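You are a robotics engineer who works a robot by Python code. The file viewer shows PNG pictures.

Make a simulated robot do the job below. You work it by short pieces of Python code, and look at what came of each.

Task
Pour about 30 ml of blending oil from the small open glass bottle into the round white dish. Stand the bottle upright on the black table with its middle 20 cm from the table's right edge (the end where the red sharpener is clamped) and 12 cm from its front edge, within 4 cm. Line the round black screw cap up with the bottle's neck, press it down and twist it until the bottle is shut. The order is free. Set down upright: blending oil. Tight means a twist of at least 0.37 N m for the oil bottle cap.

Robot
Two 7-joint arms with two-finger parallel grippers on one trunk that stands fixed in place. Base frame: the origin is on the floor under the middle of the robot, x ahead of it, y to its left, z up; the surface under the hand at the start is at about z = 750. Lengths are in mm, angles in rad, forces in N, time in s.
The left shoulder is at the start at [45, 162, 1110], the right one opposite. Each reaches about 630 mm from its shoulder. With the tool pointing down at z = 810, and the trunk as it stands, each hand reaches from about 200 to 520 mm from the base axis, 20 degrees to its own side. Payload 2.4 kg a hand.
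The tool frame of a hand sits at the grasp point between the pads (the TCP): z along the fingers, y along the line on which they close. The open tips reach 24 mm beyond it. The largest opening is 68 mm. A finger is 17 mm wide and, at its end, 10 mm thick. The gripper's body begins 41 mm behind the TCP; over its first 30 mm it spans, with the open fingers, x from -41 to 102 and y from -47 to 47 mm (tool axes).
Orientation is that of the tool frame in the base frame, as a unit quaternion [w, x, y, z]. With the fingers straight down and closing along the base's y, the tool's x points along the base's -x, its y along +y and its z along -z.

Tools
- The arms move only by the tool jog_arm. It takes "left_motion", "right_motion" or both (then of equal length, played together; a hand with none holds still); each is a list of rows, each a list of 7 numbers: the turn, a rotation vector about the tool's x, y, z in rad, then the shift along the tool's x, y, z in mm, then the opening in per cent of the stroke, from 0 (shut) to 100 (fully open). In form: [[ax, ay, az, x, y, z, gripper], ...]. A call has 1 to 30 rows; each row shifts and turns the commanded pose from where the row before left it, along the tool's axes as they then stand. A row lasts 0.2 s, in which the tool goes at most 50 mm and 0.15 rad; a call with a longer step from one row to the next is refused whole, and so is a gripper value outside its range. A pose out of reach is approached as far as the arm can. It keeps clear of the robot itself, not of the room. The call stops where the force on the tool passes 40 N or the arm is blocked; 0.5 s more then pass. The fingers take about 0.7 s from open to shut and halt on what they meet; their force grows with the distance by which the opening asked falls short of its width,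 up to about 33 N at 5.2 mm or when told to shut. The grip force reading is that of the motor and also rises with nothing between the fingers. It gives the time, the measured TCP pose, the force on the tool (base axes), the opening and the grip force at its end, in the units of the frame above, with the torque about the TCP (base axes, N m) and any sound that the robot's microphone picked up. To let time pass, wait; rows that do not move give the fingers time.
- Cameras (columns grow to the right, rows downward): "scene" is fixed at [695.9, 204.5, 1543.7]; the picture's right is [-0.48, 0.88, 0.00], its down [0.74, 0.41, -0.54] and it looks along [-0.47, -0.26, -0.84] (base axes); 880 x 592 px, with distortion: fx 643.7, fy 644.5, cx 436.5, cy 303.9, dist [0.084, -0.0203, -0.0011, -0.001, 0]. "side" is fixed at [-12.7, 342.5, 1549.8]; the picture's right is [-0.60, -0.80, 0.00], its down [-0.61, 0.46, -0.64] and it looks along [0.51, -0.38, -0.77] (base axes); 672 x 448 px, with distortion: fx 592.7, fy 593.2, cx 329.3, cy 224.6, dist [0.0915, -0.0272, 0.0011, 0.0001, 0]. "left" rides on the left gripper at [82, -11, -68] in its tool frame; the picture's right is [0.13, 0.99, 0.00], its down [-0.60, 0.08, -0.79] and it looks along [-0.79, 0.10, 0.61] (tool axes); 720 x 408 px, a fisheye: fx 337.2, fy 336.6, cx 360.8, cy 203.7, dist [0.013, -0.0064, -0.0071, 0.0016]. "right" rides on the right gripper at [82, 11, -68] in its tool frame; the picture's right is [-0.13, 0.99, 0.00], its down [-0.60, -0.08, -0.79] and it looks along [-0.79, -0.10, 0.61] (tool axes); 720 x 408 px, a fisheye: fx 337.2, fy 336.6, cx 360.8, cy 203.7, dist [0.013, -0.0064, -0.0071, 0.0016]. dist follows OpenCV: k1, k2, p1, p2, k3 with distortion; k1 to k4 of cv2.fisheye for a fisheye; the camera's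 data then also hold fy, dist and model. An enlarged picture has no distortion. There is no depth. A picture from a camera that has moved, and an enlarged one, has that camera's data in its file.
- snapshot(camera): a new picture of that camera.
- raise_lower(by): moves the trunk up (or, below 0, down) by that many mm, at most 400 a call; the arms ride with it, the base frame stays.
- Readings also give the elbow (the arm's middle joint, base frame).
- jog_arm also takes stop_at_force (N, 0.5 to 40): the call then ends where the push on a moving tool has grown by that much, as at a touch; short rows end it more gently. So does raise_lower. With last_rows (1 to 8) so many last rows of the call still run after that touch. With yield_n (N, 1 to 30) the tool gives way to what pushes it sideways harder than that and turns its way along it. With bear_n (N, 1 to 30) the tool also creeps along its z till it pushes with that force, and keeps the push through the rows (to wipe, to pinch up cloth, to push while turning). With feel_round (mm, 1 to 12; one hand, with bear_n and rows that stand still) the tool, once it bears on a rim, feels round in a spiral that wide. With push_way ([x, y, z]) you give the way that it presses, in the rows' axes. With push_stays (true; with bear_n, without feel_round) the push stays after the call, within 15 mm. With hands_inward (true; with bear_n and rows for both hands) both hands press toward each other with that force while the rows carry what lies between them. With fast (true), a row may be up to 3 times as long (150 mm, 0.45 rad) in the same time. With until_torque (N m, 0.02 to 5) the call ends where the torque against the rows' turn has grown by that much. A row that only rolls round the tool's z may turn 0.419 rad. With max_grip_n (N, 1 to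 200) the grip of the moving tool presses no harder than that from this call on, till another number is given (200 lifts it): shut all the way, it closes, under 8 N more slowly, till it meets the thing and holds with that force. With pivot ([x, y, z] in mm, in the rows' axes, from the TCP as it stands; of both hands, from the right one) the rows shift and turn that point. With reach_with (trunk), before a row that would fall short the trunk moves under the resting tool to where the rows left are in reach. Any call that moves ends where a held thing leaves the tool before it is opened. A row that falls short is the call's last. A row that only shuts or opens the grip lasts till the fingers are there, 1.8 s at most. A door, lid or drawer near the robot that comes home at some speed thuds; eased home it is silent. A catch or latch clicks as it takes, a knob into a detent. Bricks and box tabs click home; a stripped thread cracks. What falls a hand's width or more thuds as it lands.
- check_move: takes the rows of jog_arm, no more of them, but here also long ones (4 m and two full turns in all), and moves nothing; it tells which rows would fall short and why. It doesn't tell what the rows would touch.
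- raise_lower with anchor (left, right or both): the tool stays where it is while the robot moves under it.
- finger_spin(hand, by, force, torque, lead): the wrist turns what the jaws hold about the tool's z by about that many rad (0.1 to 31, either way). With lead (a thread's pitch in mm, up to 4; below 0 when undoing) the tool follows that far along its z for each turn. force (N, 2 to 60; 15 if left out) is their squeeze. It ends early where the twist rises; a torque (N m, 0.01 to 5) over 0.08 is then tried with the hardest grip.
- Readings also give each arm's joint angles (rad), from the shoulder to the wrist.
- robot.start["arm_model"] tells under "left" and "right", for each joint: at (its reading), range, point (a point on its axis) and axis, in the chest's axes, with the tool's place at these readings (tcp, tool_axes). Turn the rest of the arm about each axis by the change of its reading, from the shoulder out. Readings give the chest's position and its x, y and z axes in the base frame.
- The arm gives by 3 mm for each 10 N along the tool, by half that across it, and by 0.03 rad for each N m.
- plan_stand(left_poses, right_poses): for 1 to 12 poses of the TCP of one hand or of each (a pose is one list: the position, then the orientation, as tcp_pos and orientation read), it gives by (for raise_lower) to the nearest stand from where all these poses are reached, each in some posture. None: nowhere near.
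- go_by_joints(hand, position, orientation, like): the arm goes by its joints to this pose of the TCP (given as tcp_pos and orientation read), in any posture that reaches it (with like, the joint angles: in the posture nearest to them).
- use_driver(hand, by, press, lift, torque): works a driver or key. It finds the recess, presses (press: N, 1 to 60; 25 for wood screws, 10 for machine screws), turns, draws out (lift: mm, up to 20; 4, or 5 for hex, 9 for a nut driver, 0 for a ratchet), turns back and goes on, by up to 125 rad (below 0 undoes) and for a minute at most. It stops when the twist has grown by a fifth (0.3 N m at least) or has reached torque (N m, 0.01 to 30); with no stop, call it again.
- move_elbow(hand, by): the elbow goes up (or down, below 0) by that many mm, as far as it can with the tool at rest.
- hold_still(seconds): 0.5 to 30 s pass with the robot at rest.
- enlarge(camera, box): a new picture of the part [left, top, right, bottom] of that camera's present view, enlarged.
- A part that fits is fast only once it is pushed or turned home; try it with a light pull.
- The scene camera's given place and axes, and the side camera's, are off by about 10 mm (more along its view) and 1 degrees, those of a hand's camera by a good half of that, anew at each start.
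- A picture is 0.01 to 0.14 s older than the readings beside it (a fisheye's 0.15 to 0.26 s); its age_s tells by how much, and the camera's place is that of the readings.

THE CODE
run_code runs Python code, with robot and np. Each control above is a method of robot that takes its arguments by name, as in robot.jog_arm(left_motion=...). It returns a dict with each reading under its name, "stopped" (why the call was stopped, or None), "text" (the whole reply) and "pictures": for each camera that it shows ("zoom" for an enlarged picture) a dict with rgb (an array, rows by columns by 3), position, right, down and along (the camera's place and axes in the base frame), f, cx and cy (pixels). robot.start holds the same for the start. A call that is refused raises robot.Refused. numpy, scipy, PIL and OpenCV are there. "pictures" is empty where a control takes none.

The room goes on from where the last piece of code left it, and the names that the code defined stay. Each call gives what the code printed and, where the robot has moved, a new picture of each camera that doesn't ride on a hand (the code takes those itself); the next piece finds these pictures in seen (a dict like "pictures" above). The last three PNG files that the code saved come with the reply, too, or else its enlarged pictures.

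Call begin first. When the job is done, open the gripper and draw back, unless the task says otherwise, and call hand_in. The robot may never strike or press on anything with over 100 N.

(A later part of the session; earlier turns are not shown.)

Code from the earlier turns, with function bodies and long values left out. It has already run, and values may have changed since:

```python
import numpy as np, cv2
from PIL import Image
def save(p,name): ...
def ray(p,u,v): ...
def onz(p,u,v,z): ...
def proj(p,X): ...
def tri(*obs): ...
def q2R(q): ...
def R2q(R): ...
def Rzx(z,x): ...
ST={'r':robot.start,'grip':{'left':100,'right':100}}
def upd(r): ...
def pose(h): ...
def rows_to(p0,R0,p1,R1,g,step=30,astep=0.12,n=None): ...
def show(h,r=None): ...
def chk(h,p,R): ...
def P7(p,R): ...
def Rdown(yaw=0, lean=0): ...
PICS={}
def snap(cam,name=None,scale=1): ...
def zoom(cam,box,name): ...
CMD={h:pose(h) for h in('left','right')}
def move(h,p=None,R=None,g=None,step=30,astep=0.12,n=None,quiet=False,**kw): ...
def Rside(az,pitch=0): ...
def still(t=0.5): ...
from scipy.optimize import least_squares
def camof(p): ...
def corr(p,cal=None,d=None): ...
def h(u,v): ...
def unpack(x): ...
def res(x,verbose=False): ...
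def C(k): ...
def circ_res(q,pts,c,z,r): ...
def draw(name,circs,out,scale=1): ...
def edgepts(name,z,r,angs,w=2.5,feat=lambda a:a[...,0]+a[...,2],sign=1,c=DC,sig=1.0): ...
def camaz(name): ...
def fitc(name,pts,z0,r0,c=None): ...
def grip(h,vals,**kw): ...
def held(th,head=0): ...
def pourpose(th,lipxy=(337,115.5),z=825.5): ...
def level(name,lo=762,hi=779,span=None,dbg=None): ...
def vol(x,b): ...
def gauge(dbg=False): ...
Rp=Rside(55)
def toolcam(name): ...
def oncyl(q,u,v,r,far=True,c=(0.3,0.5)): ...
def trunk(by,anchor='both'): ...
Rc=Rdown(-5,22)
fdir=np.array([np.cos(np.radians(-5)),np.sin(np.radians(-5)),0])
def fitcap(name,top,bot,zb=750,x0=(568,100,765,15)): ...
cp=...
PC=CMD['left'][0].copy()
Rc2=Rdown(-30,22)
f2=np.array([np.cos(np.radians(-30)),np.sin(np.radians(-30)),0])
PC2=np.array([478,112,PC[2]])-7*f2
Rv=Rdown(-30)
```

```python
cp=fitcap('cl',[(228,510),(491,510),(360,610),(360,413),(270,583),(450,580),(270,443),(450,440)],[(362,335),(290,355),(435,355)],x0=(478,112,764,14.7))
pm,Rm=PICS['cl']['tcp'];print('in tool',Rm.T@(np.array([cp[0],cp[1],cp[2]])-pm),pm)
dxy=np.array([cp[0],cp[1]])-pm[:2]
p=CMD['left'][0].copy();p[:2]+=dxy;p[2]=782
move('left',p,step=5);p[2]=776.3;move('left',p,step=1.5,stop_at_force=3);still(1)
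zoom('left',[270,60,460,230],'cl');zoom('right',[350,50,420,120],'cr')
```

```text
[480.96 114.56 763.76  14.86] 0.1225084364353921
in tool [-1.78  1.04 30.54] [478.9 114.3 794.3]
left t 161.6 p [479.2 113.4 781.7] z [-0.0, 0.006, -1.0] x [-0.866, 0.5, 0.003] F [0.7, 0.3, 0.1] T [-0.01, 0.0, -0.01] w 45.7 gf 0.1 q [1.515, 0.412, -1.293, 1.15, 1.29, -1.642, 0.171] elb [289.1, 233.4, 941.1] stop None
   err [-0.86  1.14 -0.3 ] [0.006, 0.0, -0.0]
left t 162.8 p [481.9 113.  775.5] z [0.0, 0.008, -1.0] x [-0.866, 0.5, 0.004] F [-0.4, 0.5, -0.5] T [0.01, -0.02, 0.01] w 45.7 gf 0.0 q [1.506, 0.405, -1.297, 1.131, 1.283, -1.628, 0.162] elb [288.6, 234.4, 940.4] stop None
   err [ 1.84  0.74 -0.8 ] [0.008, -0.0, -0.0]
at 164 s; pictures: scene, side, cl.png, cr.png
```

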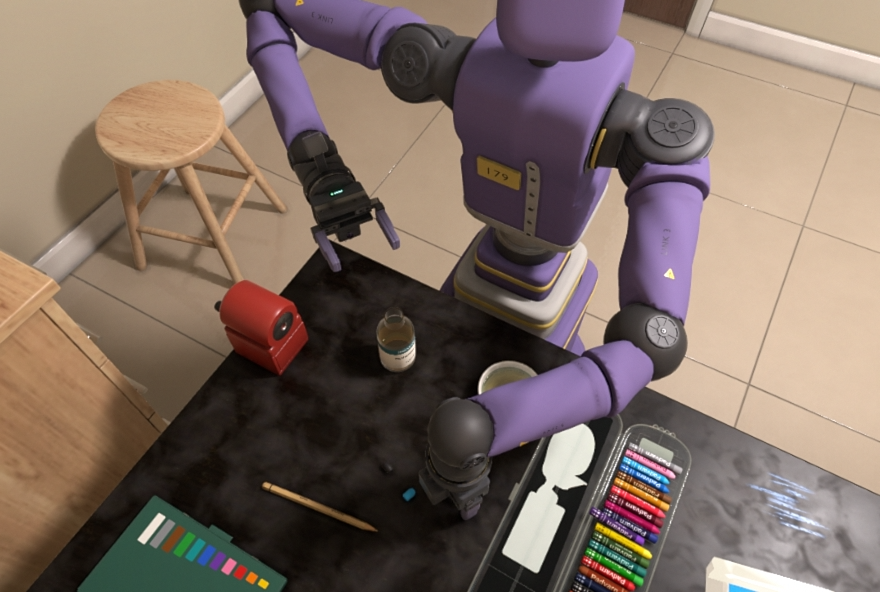

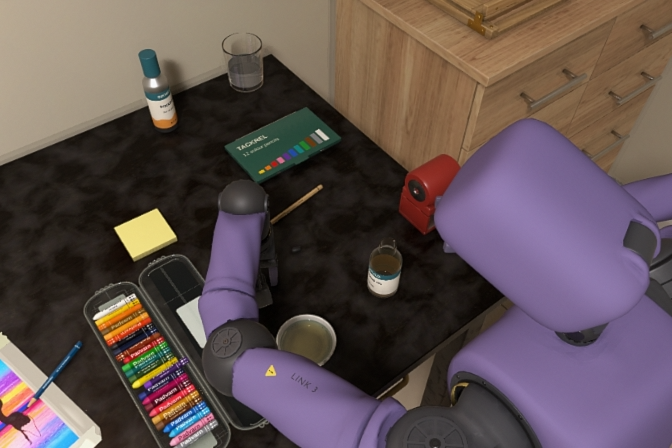

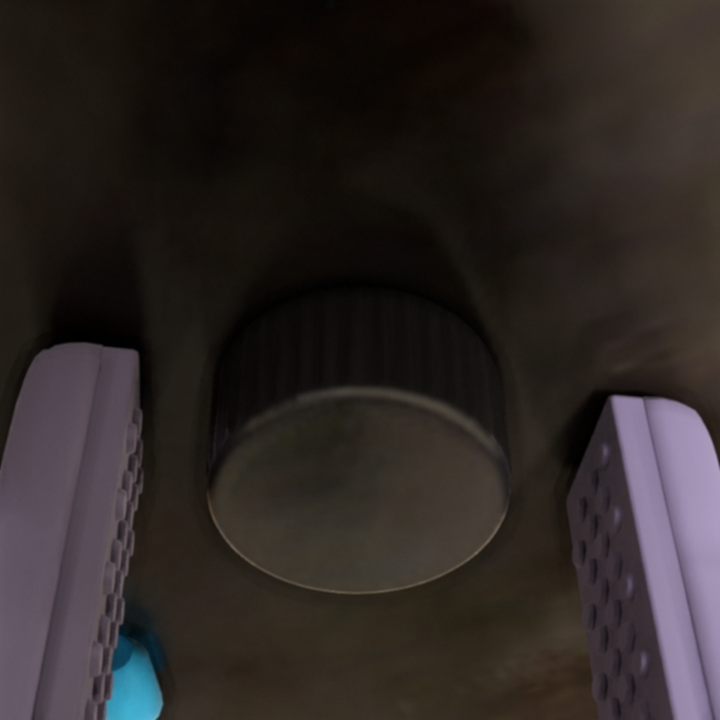

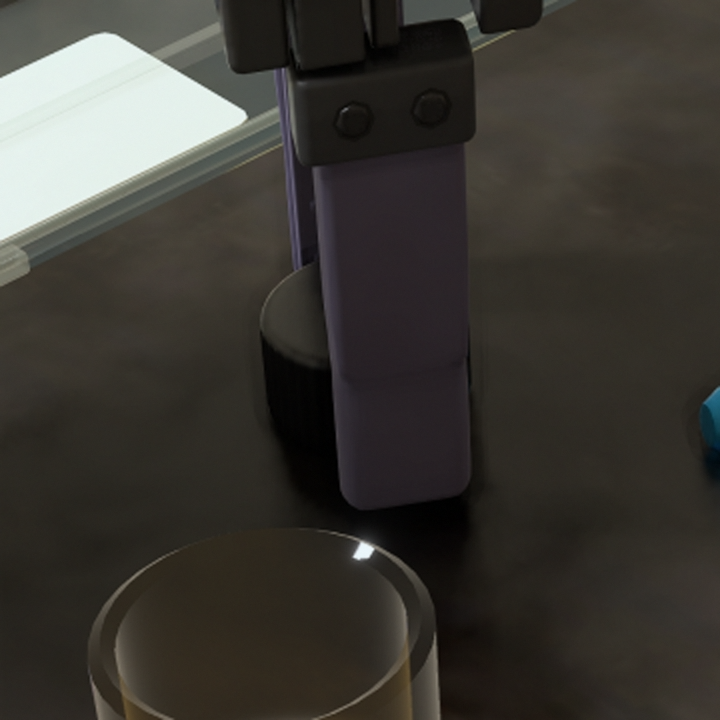

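```python
cp=fitcap('cl',[(207,490),(511,492),(360,594),(360,387),(260,567),(460,565),(260,418),(460,420)],[(360,285),(280,307),(445,310)],x0=(478,112,764,14.7))
pm,Rm=PICS['cl']['tcp'];print('in tool',Rm.T@(np.array([cp[0],cp[1],cp[2]])-pm),pm)
q=C('cr')
print(proj(q,[pm+Rm@np.array(v) for v in ([0,-30,12],[0,-30,23],[0,0,12],[3,0,12],[8.5,-30,12],[-8.5,-30,12],[0,-35,-35],[14.8,0,12],[-14.8,0,12])]))
```

```text
[480.63 114.32 764.08  14.48] 0.23232223661346632
in tool [ 1.67  0.34 11.63] [481.9 113.1 775.7]
[[398.86 423.03]
 [402.59 491.71]
 [369.58 304.15]
 [348.95 307.43]
 [337.52 432.67]
 [460.33 413.37]
 [386.29 109.34]
 [267.95 320.33]
 [471.56 287.92]]
at 164 s; pictures: none, as the robot has not moved
```

```python
p,R=CMD['left'];move('left',p+R@np.array([1.4,0.2,0]),n=1)
grip('left',[58,50,45,40,35,30,30,30]);still()
zoom('right',[350,50,420,120],'cr')
move('left',CMD['left'][0]+[0,0,30],step=6);still(1)
zoom('left',[270,60,460,230],'capheld');zoom('right',[340,25,420,105],'cr2')
```

```text
left t 164.5 p [480.7 113.5 775.9] z [0.0, 0.008, -1.0] x [-0.866, 0.5, 0.004] F [0.0, 0.1, 0.3] T [-0.02, 0.0, -0.03] w 45.7 gf 0.0 q [1.504, 0.407, -1.297, 1.134, 1.281, -1.628, 0.162] elb [289.6, 234.8, 941.2] stop None
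   err [ 1.75  0.36 -0.4 ] [0.008, -0.0, -0.0]
left t 166.7 p [480.8 113.5 776.2] z [-0.003, 0.005, -1.0] x [-0.865, 0.502, 0.005] F [-0.3, 0.1, 0.4] T [0.01, 0.02, 0.03] w 28.4 gf 32.5 q [1.504, 0.405, -1.293, 1.129, 1.283, -1.63, 0.159] elb [288.4, 233.1, 936.9] stop None
left t 168.5 p [478.9 113.5 805.7] z [-0.003, 0.005, -1.0] x [-0.865, 0.502, 0.005] F [-0.1, 1.1, 1.0] T [-0.03, 0.0, 0.01] w 28.4 gf 32.0 q [1.557, 0.421, -1.264, 1.173, 1.311, -1.705, 0.18] elb [289.4, 237.8, 952.5] stop None
   err [-0.05  0.36 -0.6 ] [0.005, 0.003, -0.002]
at 170 s; pictures: scene, side, cr.png, capheld.png, cr2.png
```

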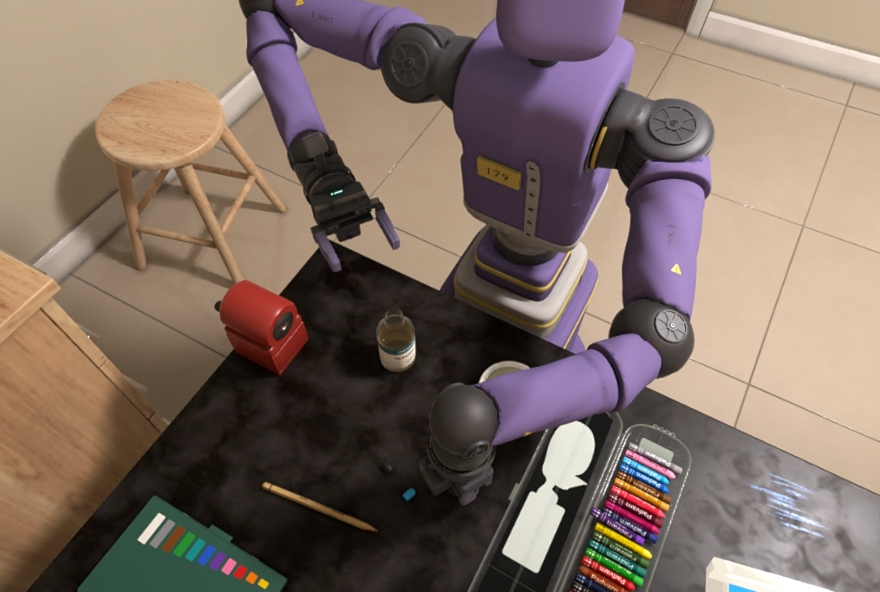

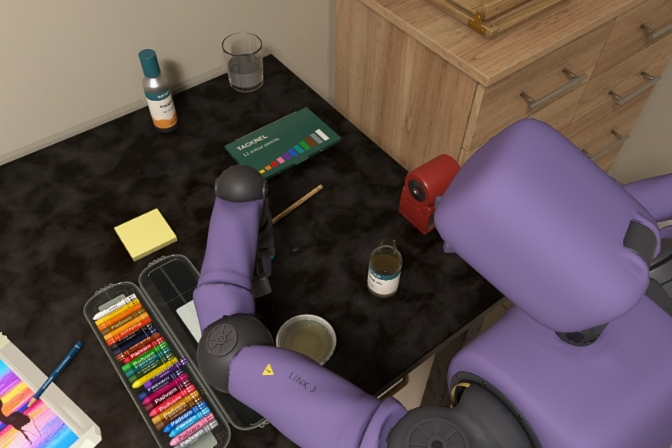

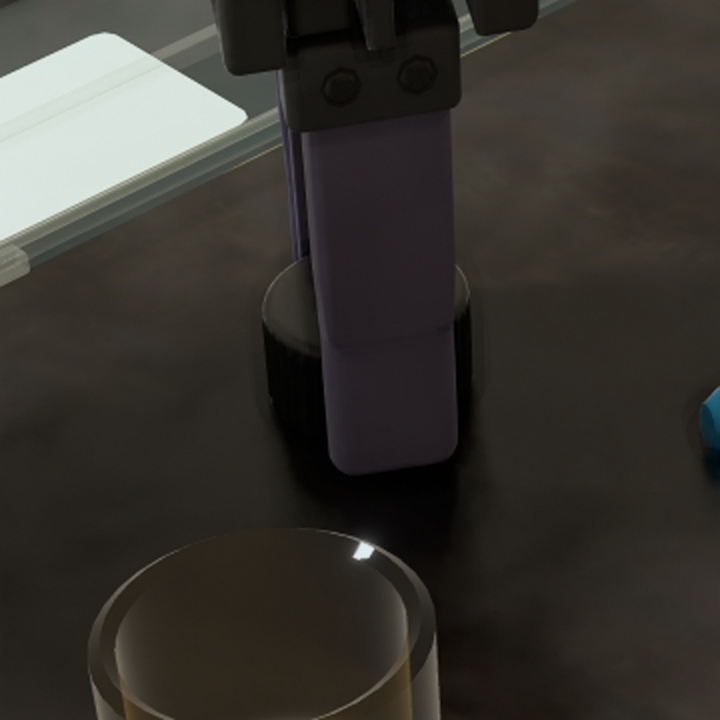

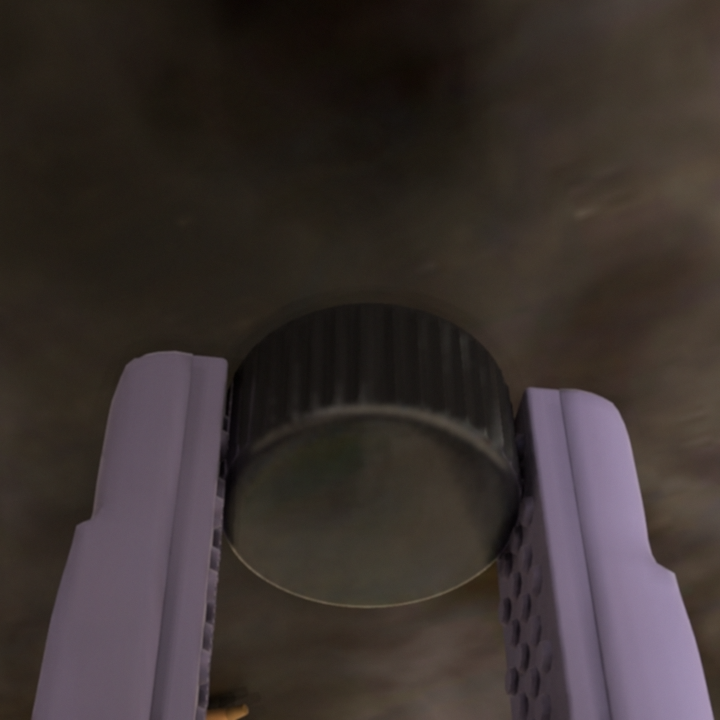

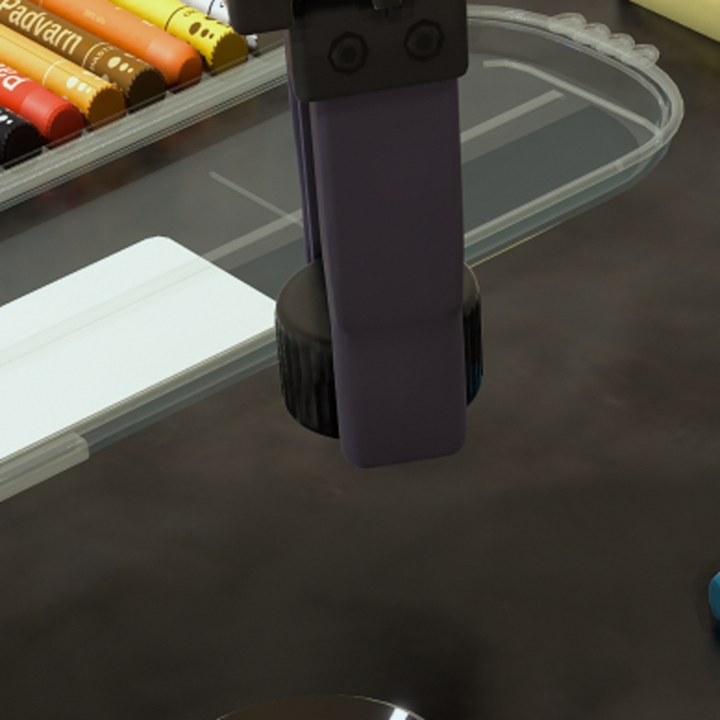

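```python
move('left',[450,100,900],Rdown(-10),step=20)
trunk(100)
zoom('scene',[345,295,453,375],'bs2'); zoom('side',[340,228,430,304],'bd2')
```

```text
left t 171.0 p [447.6  97.5 901.8] z [0.003, 0.006, -1.0] x [-0.985, 0.175, -0.001] F [-0.3, -0.6, -0.5] T [0.02, -0.03, 0.0] w 28.4 gf 32.1 q [1.801, 0.466, -1.314, 1.351, 1.545, -1.852, 0.707] elb [289.0, 245.5, 1009.7] stop None
   err [-2.4 -2.5  1.8] [0.006, -0.003, -0.002]
None [32.5, -1.3, 1090.4] [[0.9931, 0.0001, -0.1174], [0.0, 1.0, 0.001], [0.1174, -0.001, 0.9931]] [-304.0, 545.0]
left t 173.5 p [448.5  97.8 900.6] z [0.004, 0.004, -1.0] x [-0.984, 0.179, -0.004] F [0.0, 0.6, -0.2] T [0.02, 0.0, 0.05] w 28.4 gf 32.3 q [1.557, 0.447, -1.429, 1.276, 1.429, -1.618, 0.639] elb [272.4, 239.0, 1064.3] stop None
right t 173.5 p [ 306.5 -121.9  899.6] z [0.57, 0.822, -0.001] x [-0.004, 0.004, 1.0] F [0.0, -0.7, -0.3] T [-0.02, 0.02, 0.01] w 68.0 gf 0.0 q [0.597, 1.386, -1.328, 2.162, -2.283, -0.545, 0.01] elb [84.2, -392.9, 1027.5] stop None
at 174 s; pictures: scene, side, bs2.png, bd2.png
```

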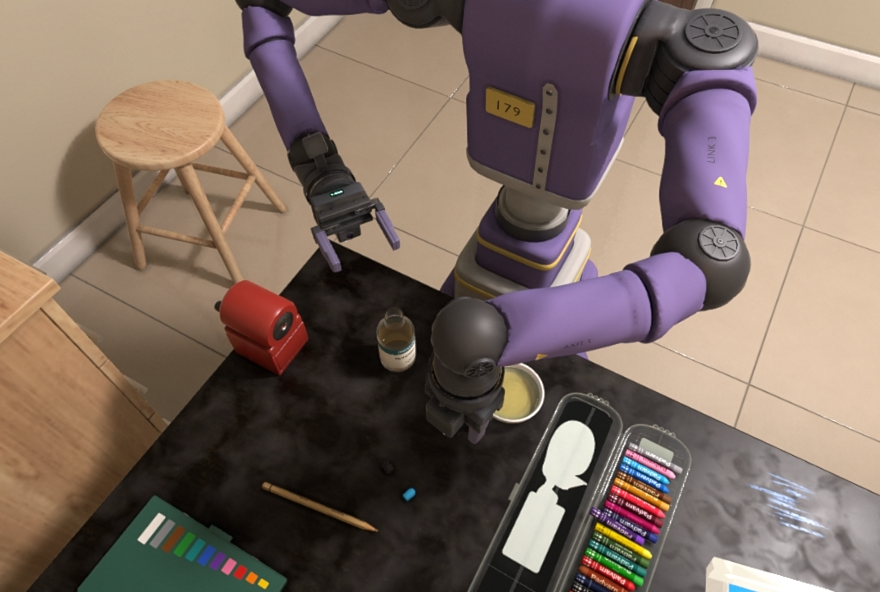

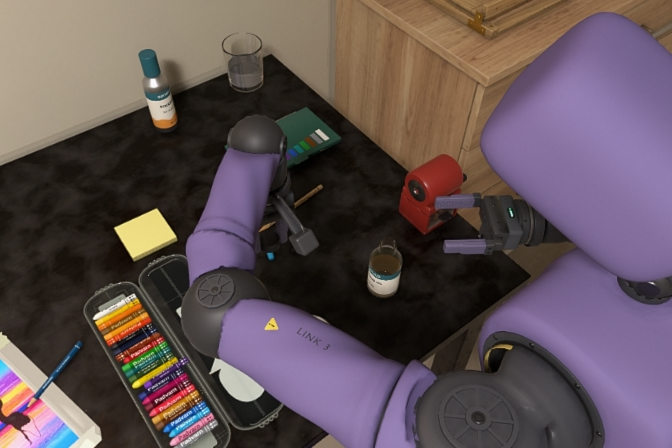

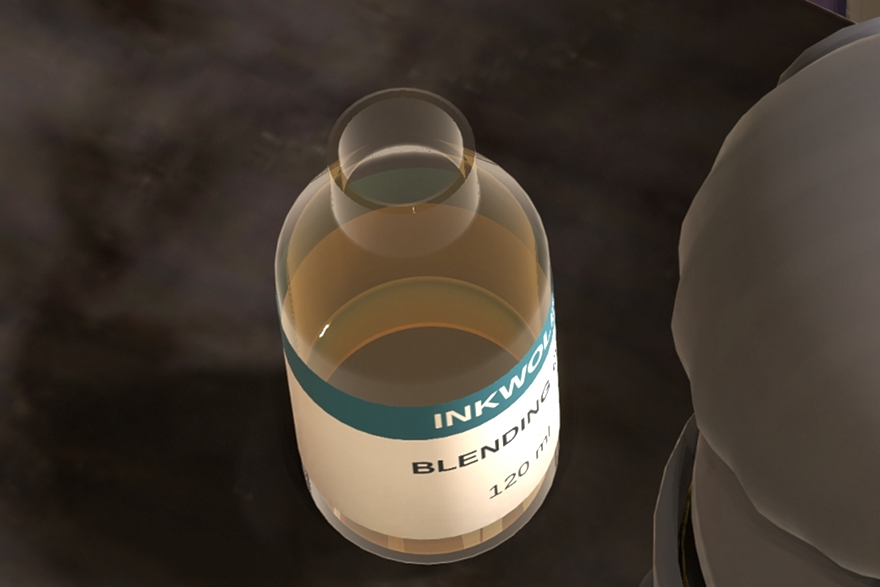

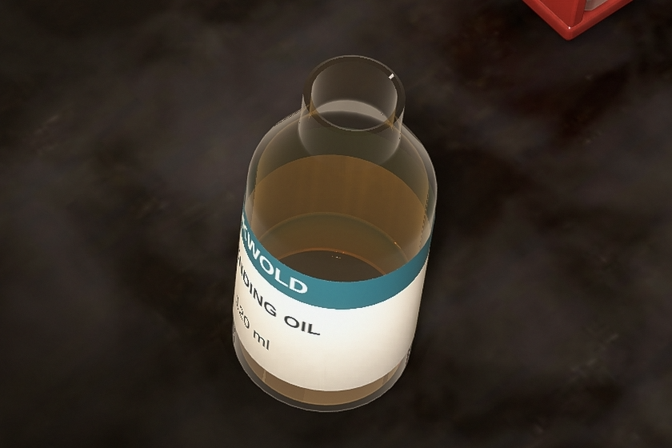

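```python
M,e=tri((C('bs2'),402.5,148),(C('bd2'),353.5,93.5));print(M,e)
BG=np.array([M[0],M[1],804.])
move('right',BG-75*Rp[:,2]+[0,0,40],Rp,step=20)
move('right',BG-60*Rp[:,2],Rp,step=12)
move('right',BG-8*Rp[:,2],Rp,step=5,stop_at_force=4);still(1)
snap('right','r12',1.5);zoom('scene',[340,280,460,380],'z1')
```

```text
[356.72 -42.44 860.03] [0.1, 0.1]
right t 174.7 p [ 314.3 -102.9  845.4] z [0.577, 0.816, 0.004] x [-0.006, -0.0, 1.0] F [-0.2, 0.4, 0.4] T [-0.01, -0.02, -0.02] w 68.0 gf 0.1 q [0.545, 1.169, -1.36, 1.948, -2.327, -0.586, -0.044] elb [104.0, -369.5, 985.0] stop None
   err [0.6  0.98 1.4 ] [0.0, -0.006, -0.005]
right t 176.7 p [322.6 -92.2 803.9] z [0.575, 0.818, 0.002] x [-0.005, 0.001, 1.0] F [-0.2, 0.5, 0.6] T [-0.01, 0.01, 0.02] w 68.0 gf 0.0 q [0.543, 1.011, -1.405, 1.735, -2.389, -0.651, -0.016] elb [112.9, -351.1, 953.7] stop None
   err [ 0.3  -0.61 -0.1 ] [-0.001, -0.005, -0.002]
right t 179.3 p [353.3 -48.9 804.7] z [0.578, 0.816, 0.001] x [-0.004, 0.001, 1.0] F [0.3, 0.2, 0.1] T [0.02, -0.01, 0.01] w 68.0 gf 0.0 q [0.602, 0.846, -1.37, 1.667, -2.354, -0.524, -0.042] elb [135.0, -323.7, 932.1] stop None
   err [1.17 0.1  0.7 ] [-0.001, -0.004, -0.005]
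at 180 s; pictures: scene, side, r12.png, z1.png
```

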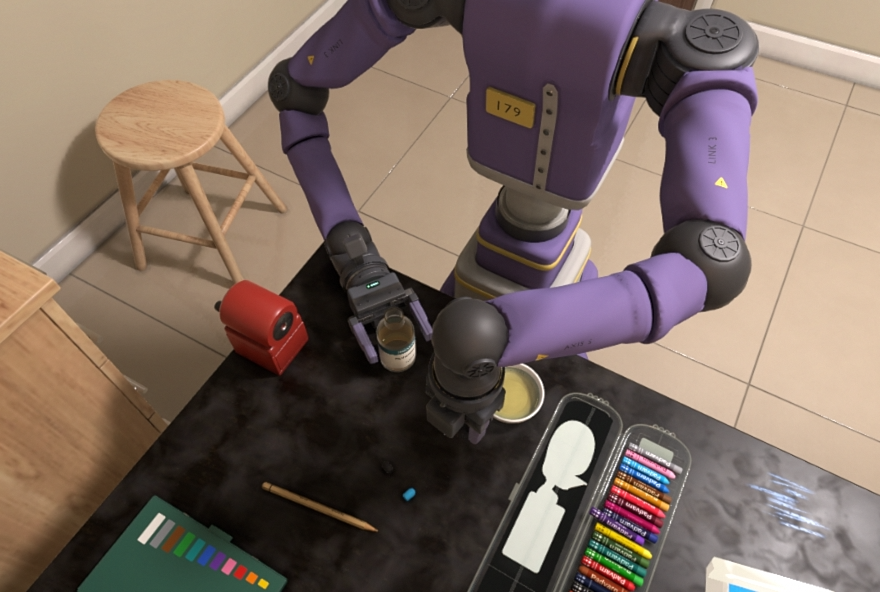

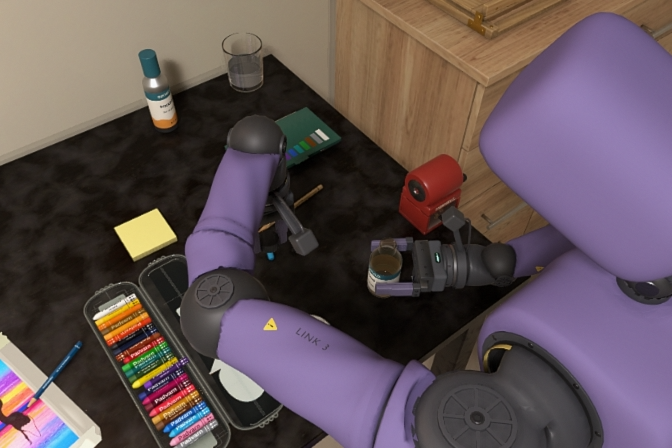

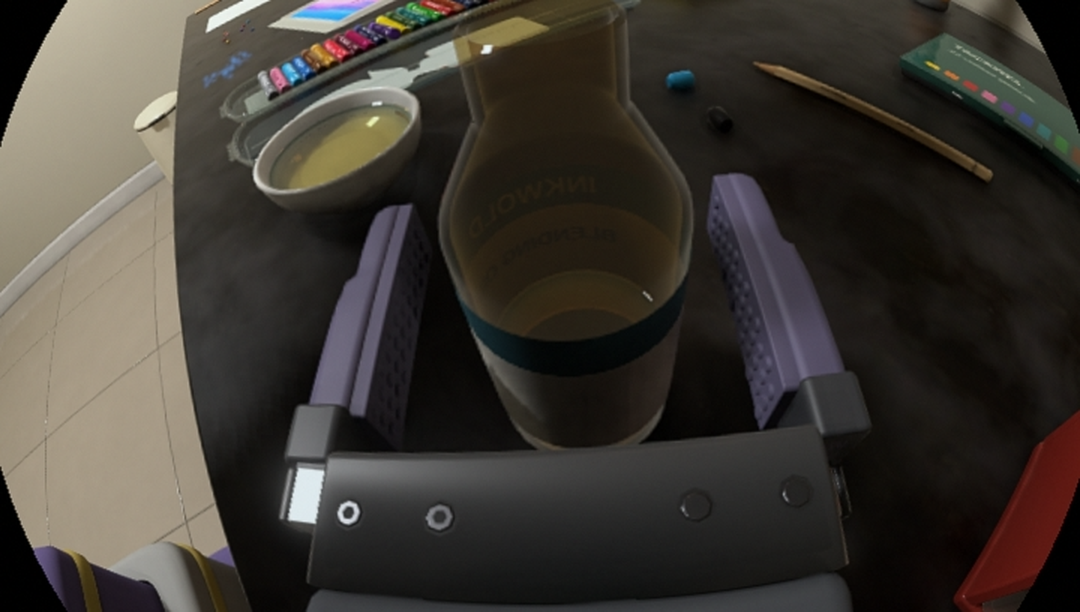

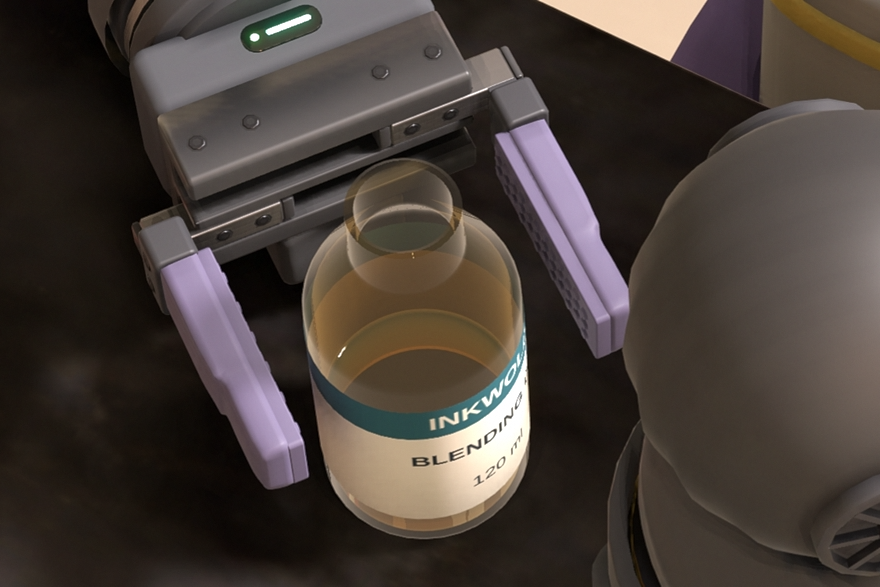

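```python
grip('right',[85,78,73,68,63,58,52,45,30,30]);still(1);show('right')
zoom('scene',[345,295,453,375],'bs2'); zoom('side',[340,228,430,304],'bd2')
Rk=Rdown(-10)
chk('left',[M[0],M[1],872],Rk)
move('left',[410,40,915],Rk,step=20)
move('left',[M[0],M[1],912],Rk,step=10)
move('left',[M[0],M[1],896],Rk,step=4,stop_at_force=4);still(1)
zoom('left',[270,20,460,210],'kl');zoom('side',[340,205,430,285],'kd');snap('right','r13',1.5)
```

```text
right t 182.7 p [353.1 -49.4 805. ] z [0.578, 0.816, 0.005] x [0.0, -0.006, 1.0] F [0.4, -1.3, 2.8] T [0.01, 0.03, 0.01] w 47.2 gf 32.0 q [0.604, 0.848, -1.375, 1.665, -2.354, -0.531, -0.031] elb [134.4, -324.3, 933.0] stop None
right t 183.7 p [353.1 -49.4 805. ] z [0.576, 0.817, 0.006] x [0.001, -0.008, 1.0] F [1.3, -1.1, 2.9] T [0.02, 0.04, 0.04] w 47.2 gf 32.4 q [0.604, 0.848, -1.375, 1.665, -2.354, -0.531, -0.031] elb [134.4, -324.3, 933.0] stop None
every row is in reach
left t 185.0 p [409.5  41.8 916.1] z [-0.004, 0.004, -1.0] x [-0.985, 0.171, 0.004] F [0.2, -0.5, 0.3] T [-0.02, 0.02, -0.01] w 28.4 gf 32.2 q [1.566, 0.37, -1.407, 1.471, 1.447, -1.682, 0.915] elb [279.4, 227.1, 1067.6] stop None
   err [-0.5  1.8  1.1] [0.004, 0.004, 0.002]
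left t 187.4 p [358.9 -42.1 912.6] z [-0.003, 0.006, -1.0] x [-0.986, 0.169, 0.004] F [-0.2, -0.2, 0.7] T [0.03, -0.02, 0.02] w 28.4 gf 32.2 q [1.548, 0.141, -1.438, 1.532, 1.431, -1.679, 1.204] elb [287.2, 169.4, 1061.1] stop None
   err [2.18 0.34 0.6 ] [0.006, 0.003, 0.004]
left t 188.5 p [356.9 -43.  898.3] z [-0.006, 0.005, -1.0] x [-0.985, 0.171, 0.006] F [0.1, 1.0, 0.4] T [-0.02, -0.04, -0.01] w 28.4 gf 32.4 q [1.517, 0.14, -1.461, 1.534, 1.401, -1.653, 1.208] elb [286.2, 170.8, 1053.0] stop None
   err [ 0.18 -0.56  2.3 ] [0.005, 0.006, 0.002]
at 190 s; pictures: scene, side, kl.png, kd.png, r13.png
```

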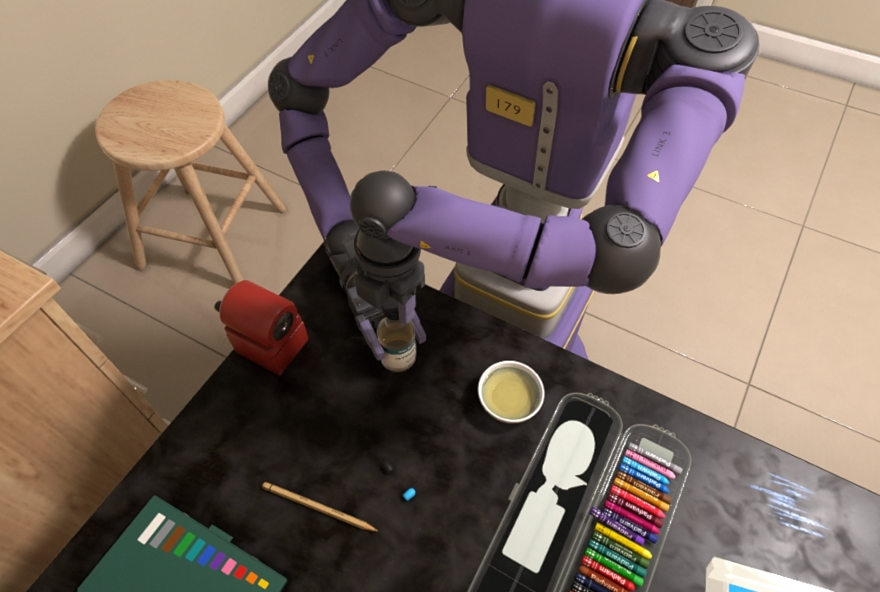

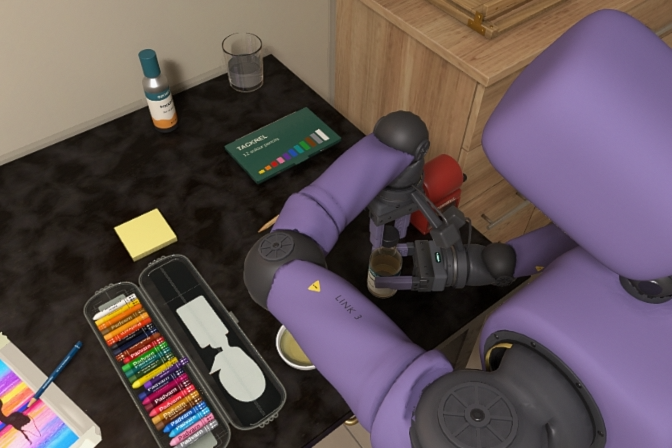

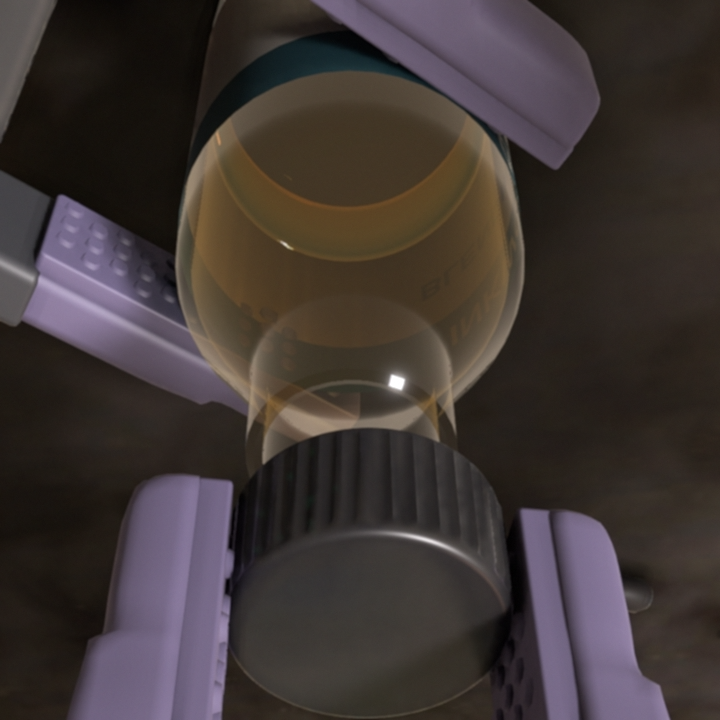

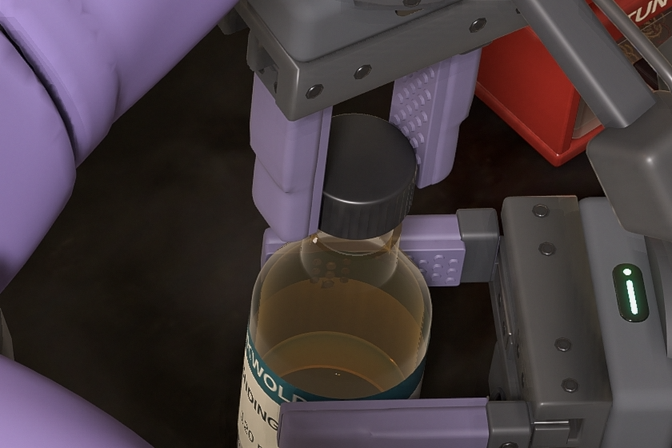

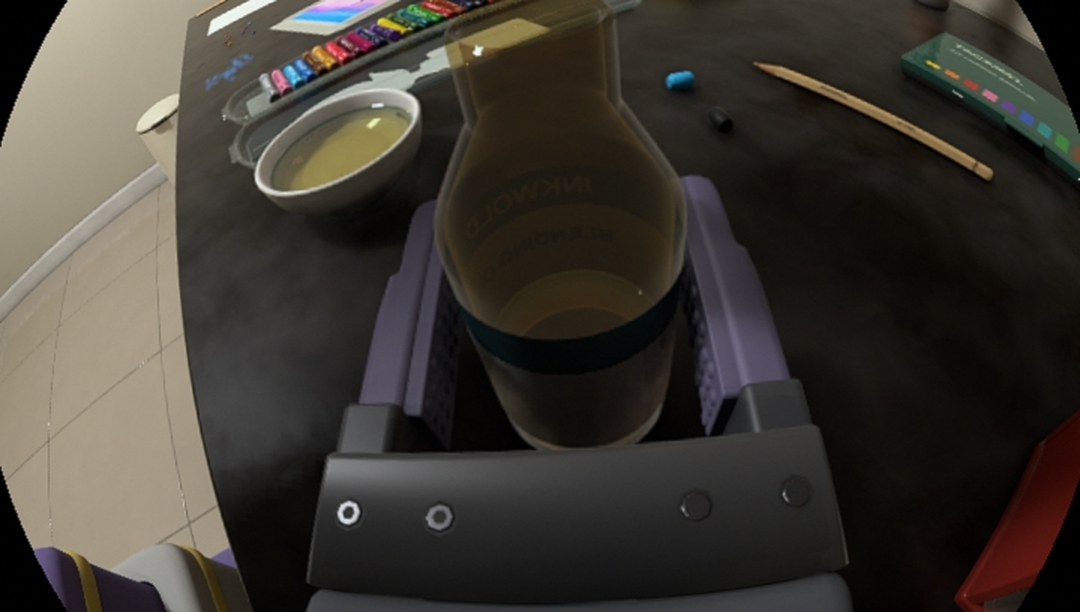

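```python
zoom('scene',[355,280,445,350],'ks')
q=toolcam('kl')
def cres(q,pts,c,z,r): return circ_res(q,pts,np.array(c),z,r)
top=[(229,612),(511,615),(370,717),(370,531),(280,560),(460,560),(280,690),(460,690)];bot=[(370,428),(290,447),(450,448)]
so=least_squares(lambda x:cres(q,top,x[:2],x[2],14.6)+cres(q,bot,x[:2],x[3],14.6),[0,0,12,26]);print('cap in tool',so.x,np.std(so.fun));CAPT=so.x
mo=[(245,465),(458,455),(355,381),(290,396),(420,396),(255,430),(448,425)];nb=[(352,293),(290,311),(415,312),(255,355),(448,352)]
for zt in (35,36.5,38,39.5):
    so=least_squares(lambda x:cres(q,mo,x[:2],zt,x[2]),[0,0,12]);print('mouth in tool',zt,so.x,np.std(so.fun))
pm,Rm=PICS['kl']['tcp'];print(pm)
ct=pm+Rm@np.array([*CAPT[:2],CAPT[2]]);cb=pm+Rm@np.array([*CAPT[:2],CAPT[3]])
print(ct,cb)
qd=C('kd')
so=least_squares(lambda x:cres(qd,[(365,113),(417,160),(360,201),(335,116),(400,128),(400,190)],x[:2],ct[2],x[2]),[357,-42,14.5]);print('side cap',so.x,np.std(so.fun))
so=least_squares(lambda x:cres(qd,[(350,255),(399,228),(308,236),(380,248),(325,250)],x[:2],860,12.2),[357,-42]);print('side mouth',so.x,np.std(so.fun))
Image.fromarray(PICS['bs2']['rgb']).save('a.png');Image.fromarray(PICS['bd2']['rgb']).save('b.png');save(PICS['ks'],'c.png')
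```

```text
cap in tool [-2.9   3.61 15.56 31.27] 0.3603439641321823
mouth in tool 35 [ 2.57  1.06 12.01] 0.12064754048603074
mouth in tool 36.5 [ 1.27  1.22 12.19] 0.1225173142325962
mouth in tool 38 [-0.03  1.39 12.38] 0.12438708797916467
mouth in tool 39.5 [-1.33  1.55 12.57] 0.12625686172573572
[356.9 -43.  898.5]
[360.29 -39.87 882.94] [360.2  -39.8  867.22]
side cap [357.9  -43.34  14.07] 0.05280100033342685
side mouth [357.19 -41.79] 0.2978190453285308
at 190 s; pictures: a.png, b.png, c.png
```

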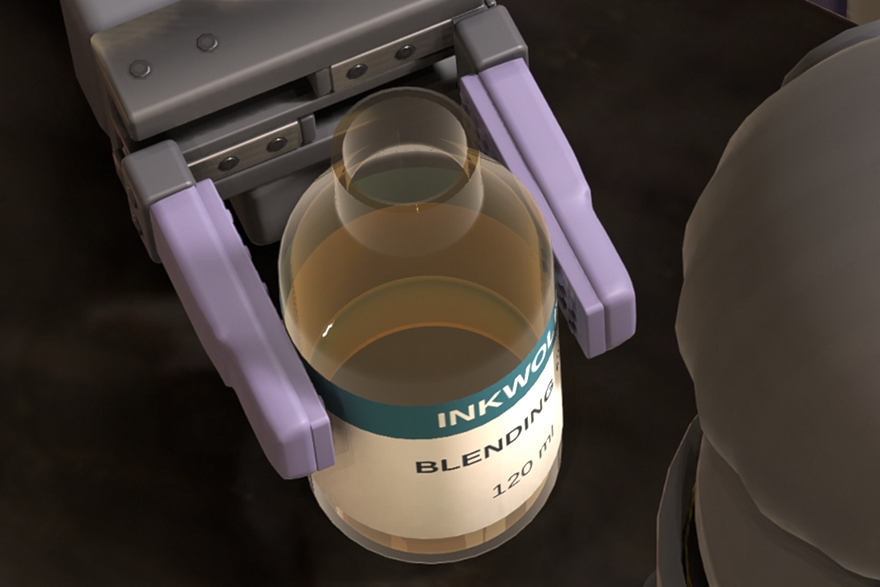

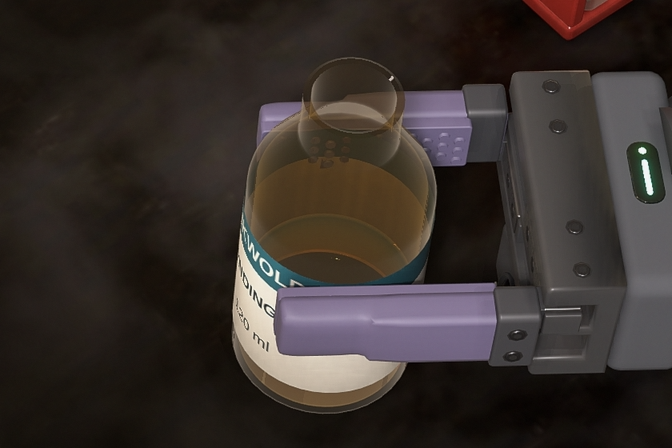

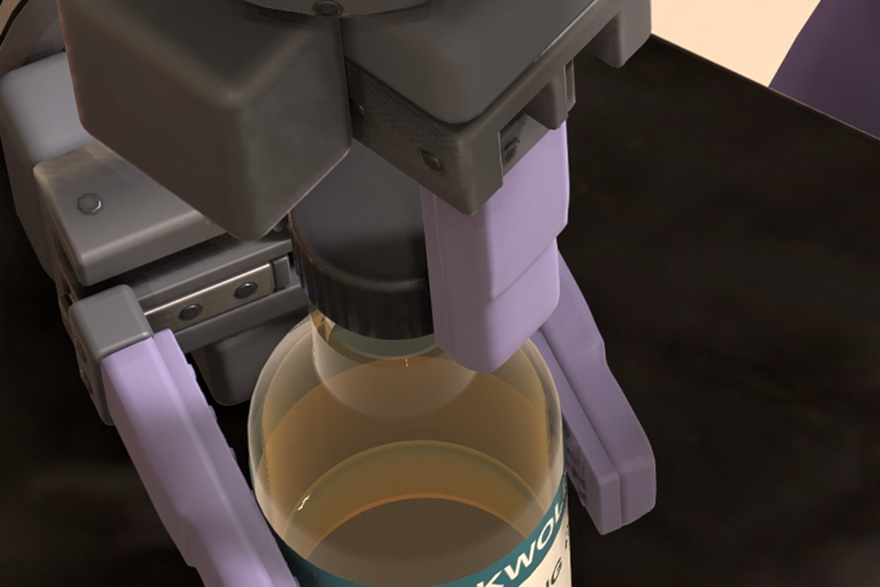

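```python
def joint(obs_cap_top,obs_cap_bot,obs_mouth,x0):
    def f(x,v=False):
        r=[]
        def Q(k):
            q=dict(C(k))
            if camof(PICS[k])=='left': q['position']=q['position']+x[8:11]
            return q
        for k,pts in obs_cap_top.items(): r+=circ_res(Q(k),pts,x[0:2],x[2]-0.4,x[6]-0.1)
        for k,pts in obs_cap_bot.items(): r+=circ_res(Q(k),pts,x[0:2],x[2]-x[11],x[6])
        for k,pts in obs_mouth.items(): r+=circ_res(Q(k),pts,x[3:5],x[5],x[7])
        return np.array(r+list(x[8:11]/15)+[(x[11]-14.3)/2])
    so=least_squares(f,x0,loss='soft_l1',f_scale=0.3);x=so.x
    print('cap',x[:3],'mouth',x[3:6],'radii',x[6:8],'camoff',x[8:11],'h',x[11],'rms',np.std(so.fun));print(so.fun);return x
x=joint({'kl':top,'kd':[(365,113),(417,160),(335,116),(400,128)]},
 {'kl':bot,'kd':[(360,238),(335,234),(395,224)],'ks':[(390,340),(345,329),(420,337),(315,306)]},
 {'kl':mo,'bs2':[(406,86),(332,148),(481,147),(407,207),(353,104),(460,104),(353,190),(460,190)],'bd2':[(355,57),(303,95),(406,96),(353,133),(318,68),(391,69),(317,121),(390,122)]},
 [357,-42,886,357,-42,860,14.3,12.3,0,0,0,14.3])
```

```text
cap [356.16 -40.83 886.84] mouth [356.3  -42.12 860.44] radii [14.23 12.06] camoff [-0.4  -0.81  0.3 ] h 14.94122698118969 rms 0.3312534463283313
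[ 0.03  0.47  0.2   0.13 -0.71 -0.54 -0.88 -0.25  0.1   0.42 -0.24  0.23
  0.12  0.06  0.26 -0.02 -0.21 -0.41  0.08  0.01  0.11 -0.01  0.58  0.02
 -0.39 -0.08  0.02  0.18 -0.05 -0.32  0.15  0.41 -0.33  0.19 -0.09 -0.16
  0.48 -0.71  0.28  0.41 -0.26 -0.64  0.07  0.41 -0.39 -0.03 -0.05  0.02
  0.32]
at 190 s; pictures: none, as the robot has not moved
```

```python
p=CMD['left'][0]+[0.15,-1.3,-9.5]
move('left',p,step=3,stop_at_force=3);still(1)
zoom('left',[290,50,440,200],'kl');zoom('side',[350,220,420,275],'kd');zoom('scene',[365,290,435,345],'ks');zoom('right',[270,0,450,90],'kr')
Image.fromarray(np.hstack([PICS['kl']['rgb'],PICS['kr']['rgb']])).save('a.png');save(PICS['kd'],'b.png');save(PICS['ks'],'c.png')
```

```text
left t 190.6 p [357.1 -42.7 888. ] z [-0.003, 0.006, -1.0] x [-0.986, 0.167, 0.004] F [0.3, -0.3, 0.5] T [-0.04, 0.03, 0.04] w 28.4 gf 32.9 q [1.497, 0.138, -1.473, 1.525, 1.382, -1.635, 1.203] elb [284.2, 169.8, 1049.6] stop None
   err [0.23 1.04 1.5 ] [0.006, 0.003, 0.006]
at 192 s; pictures: scene, side, a.png, b.png, c.png
```

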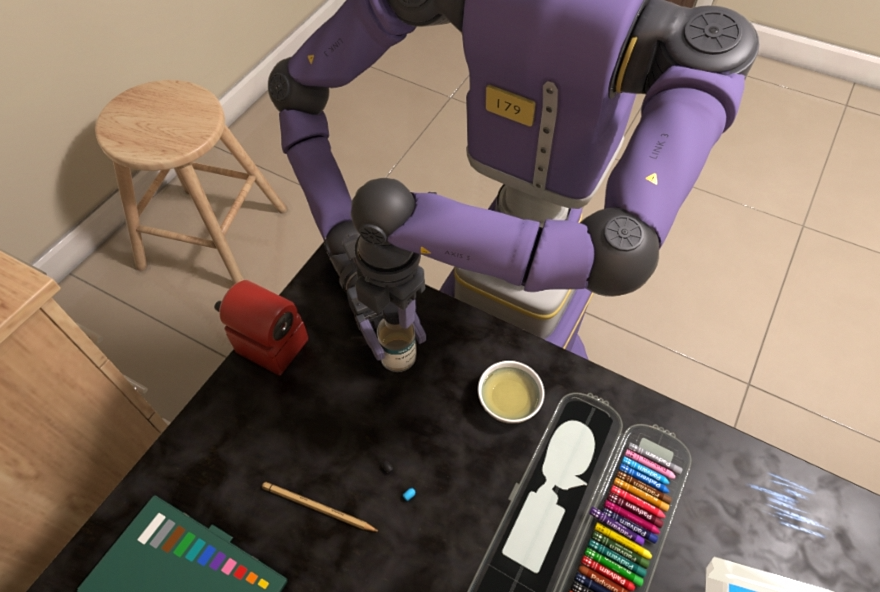

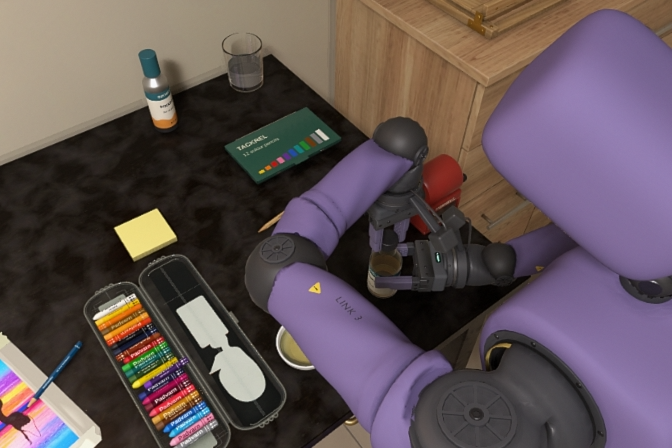

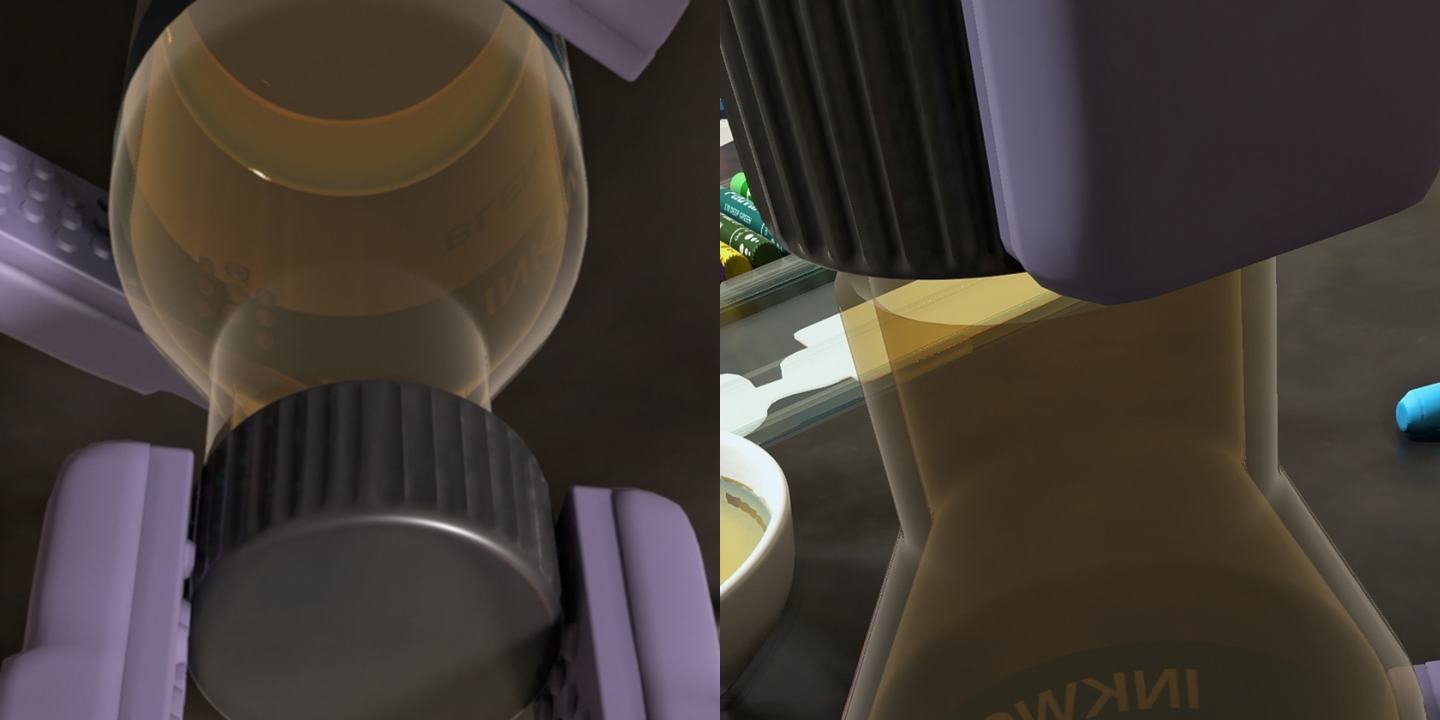

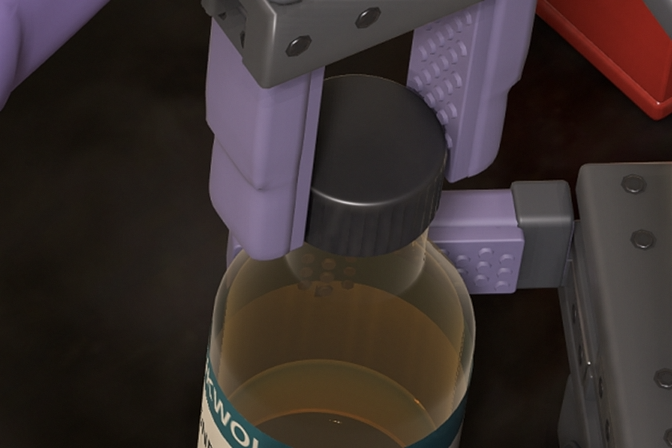

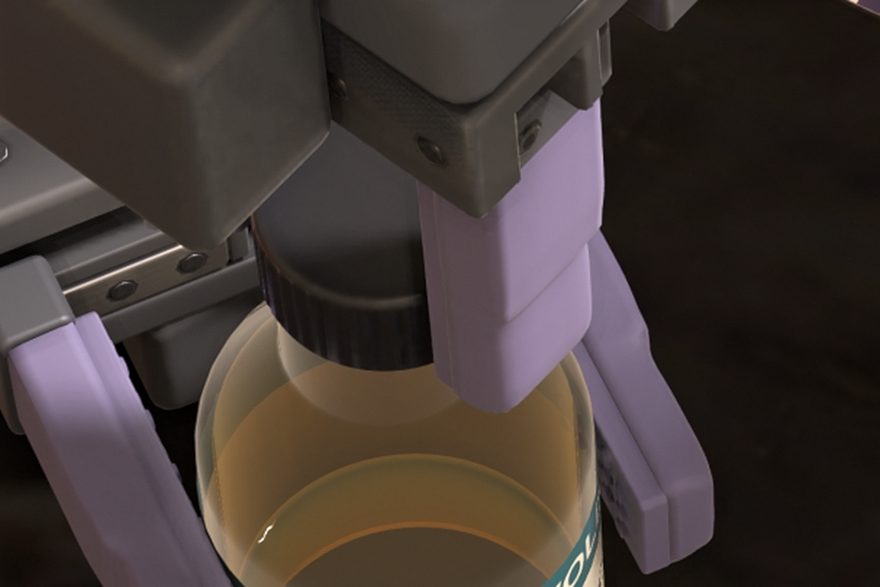

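```python
move('left',CMD['left'][0]+[0.7,-1.9,0],n=2);still(1)
def look2(name='a.png'):
    zoom('left',[290,50,440,200],'kl');zoom('right',[270,0,450,90],'kr')
    Image.fromarray(np.hstack([PICS['kl']['rgb'],PICS['kr']['rgb']])).save(name)
    import os;os.remove('kl.png');os.remove('kr.png')
look2()
```

```text
left t 192.5 p [358.8 -44.9 887.4] z [-0.006, 0.003, -1.0] x [-0.986, 0.169, 0.006] F [-0.6, 0.0, 0.0] T [-0.02, 0.0, 0.02] w 28.4 gf 32.8 q [1.496, 0.126, -1.473, 1.511, 1.381, -1.634, 1.199] elb [285.0, 164.7, 1045.9] stop None
   err [1.23 0.74 0.9 ] [0.003, 0.006, 0.004]
at 193 s; pictures: scene, side, a.png
```

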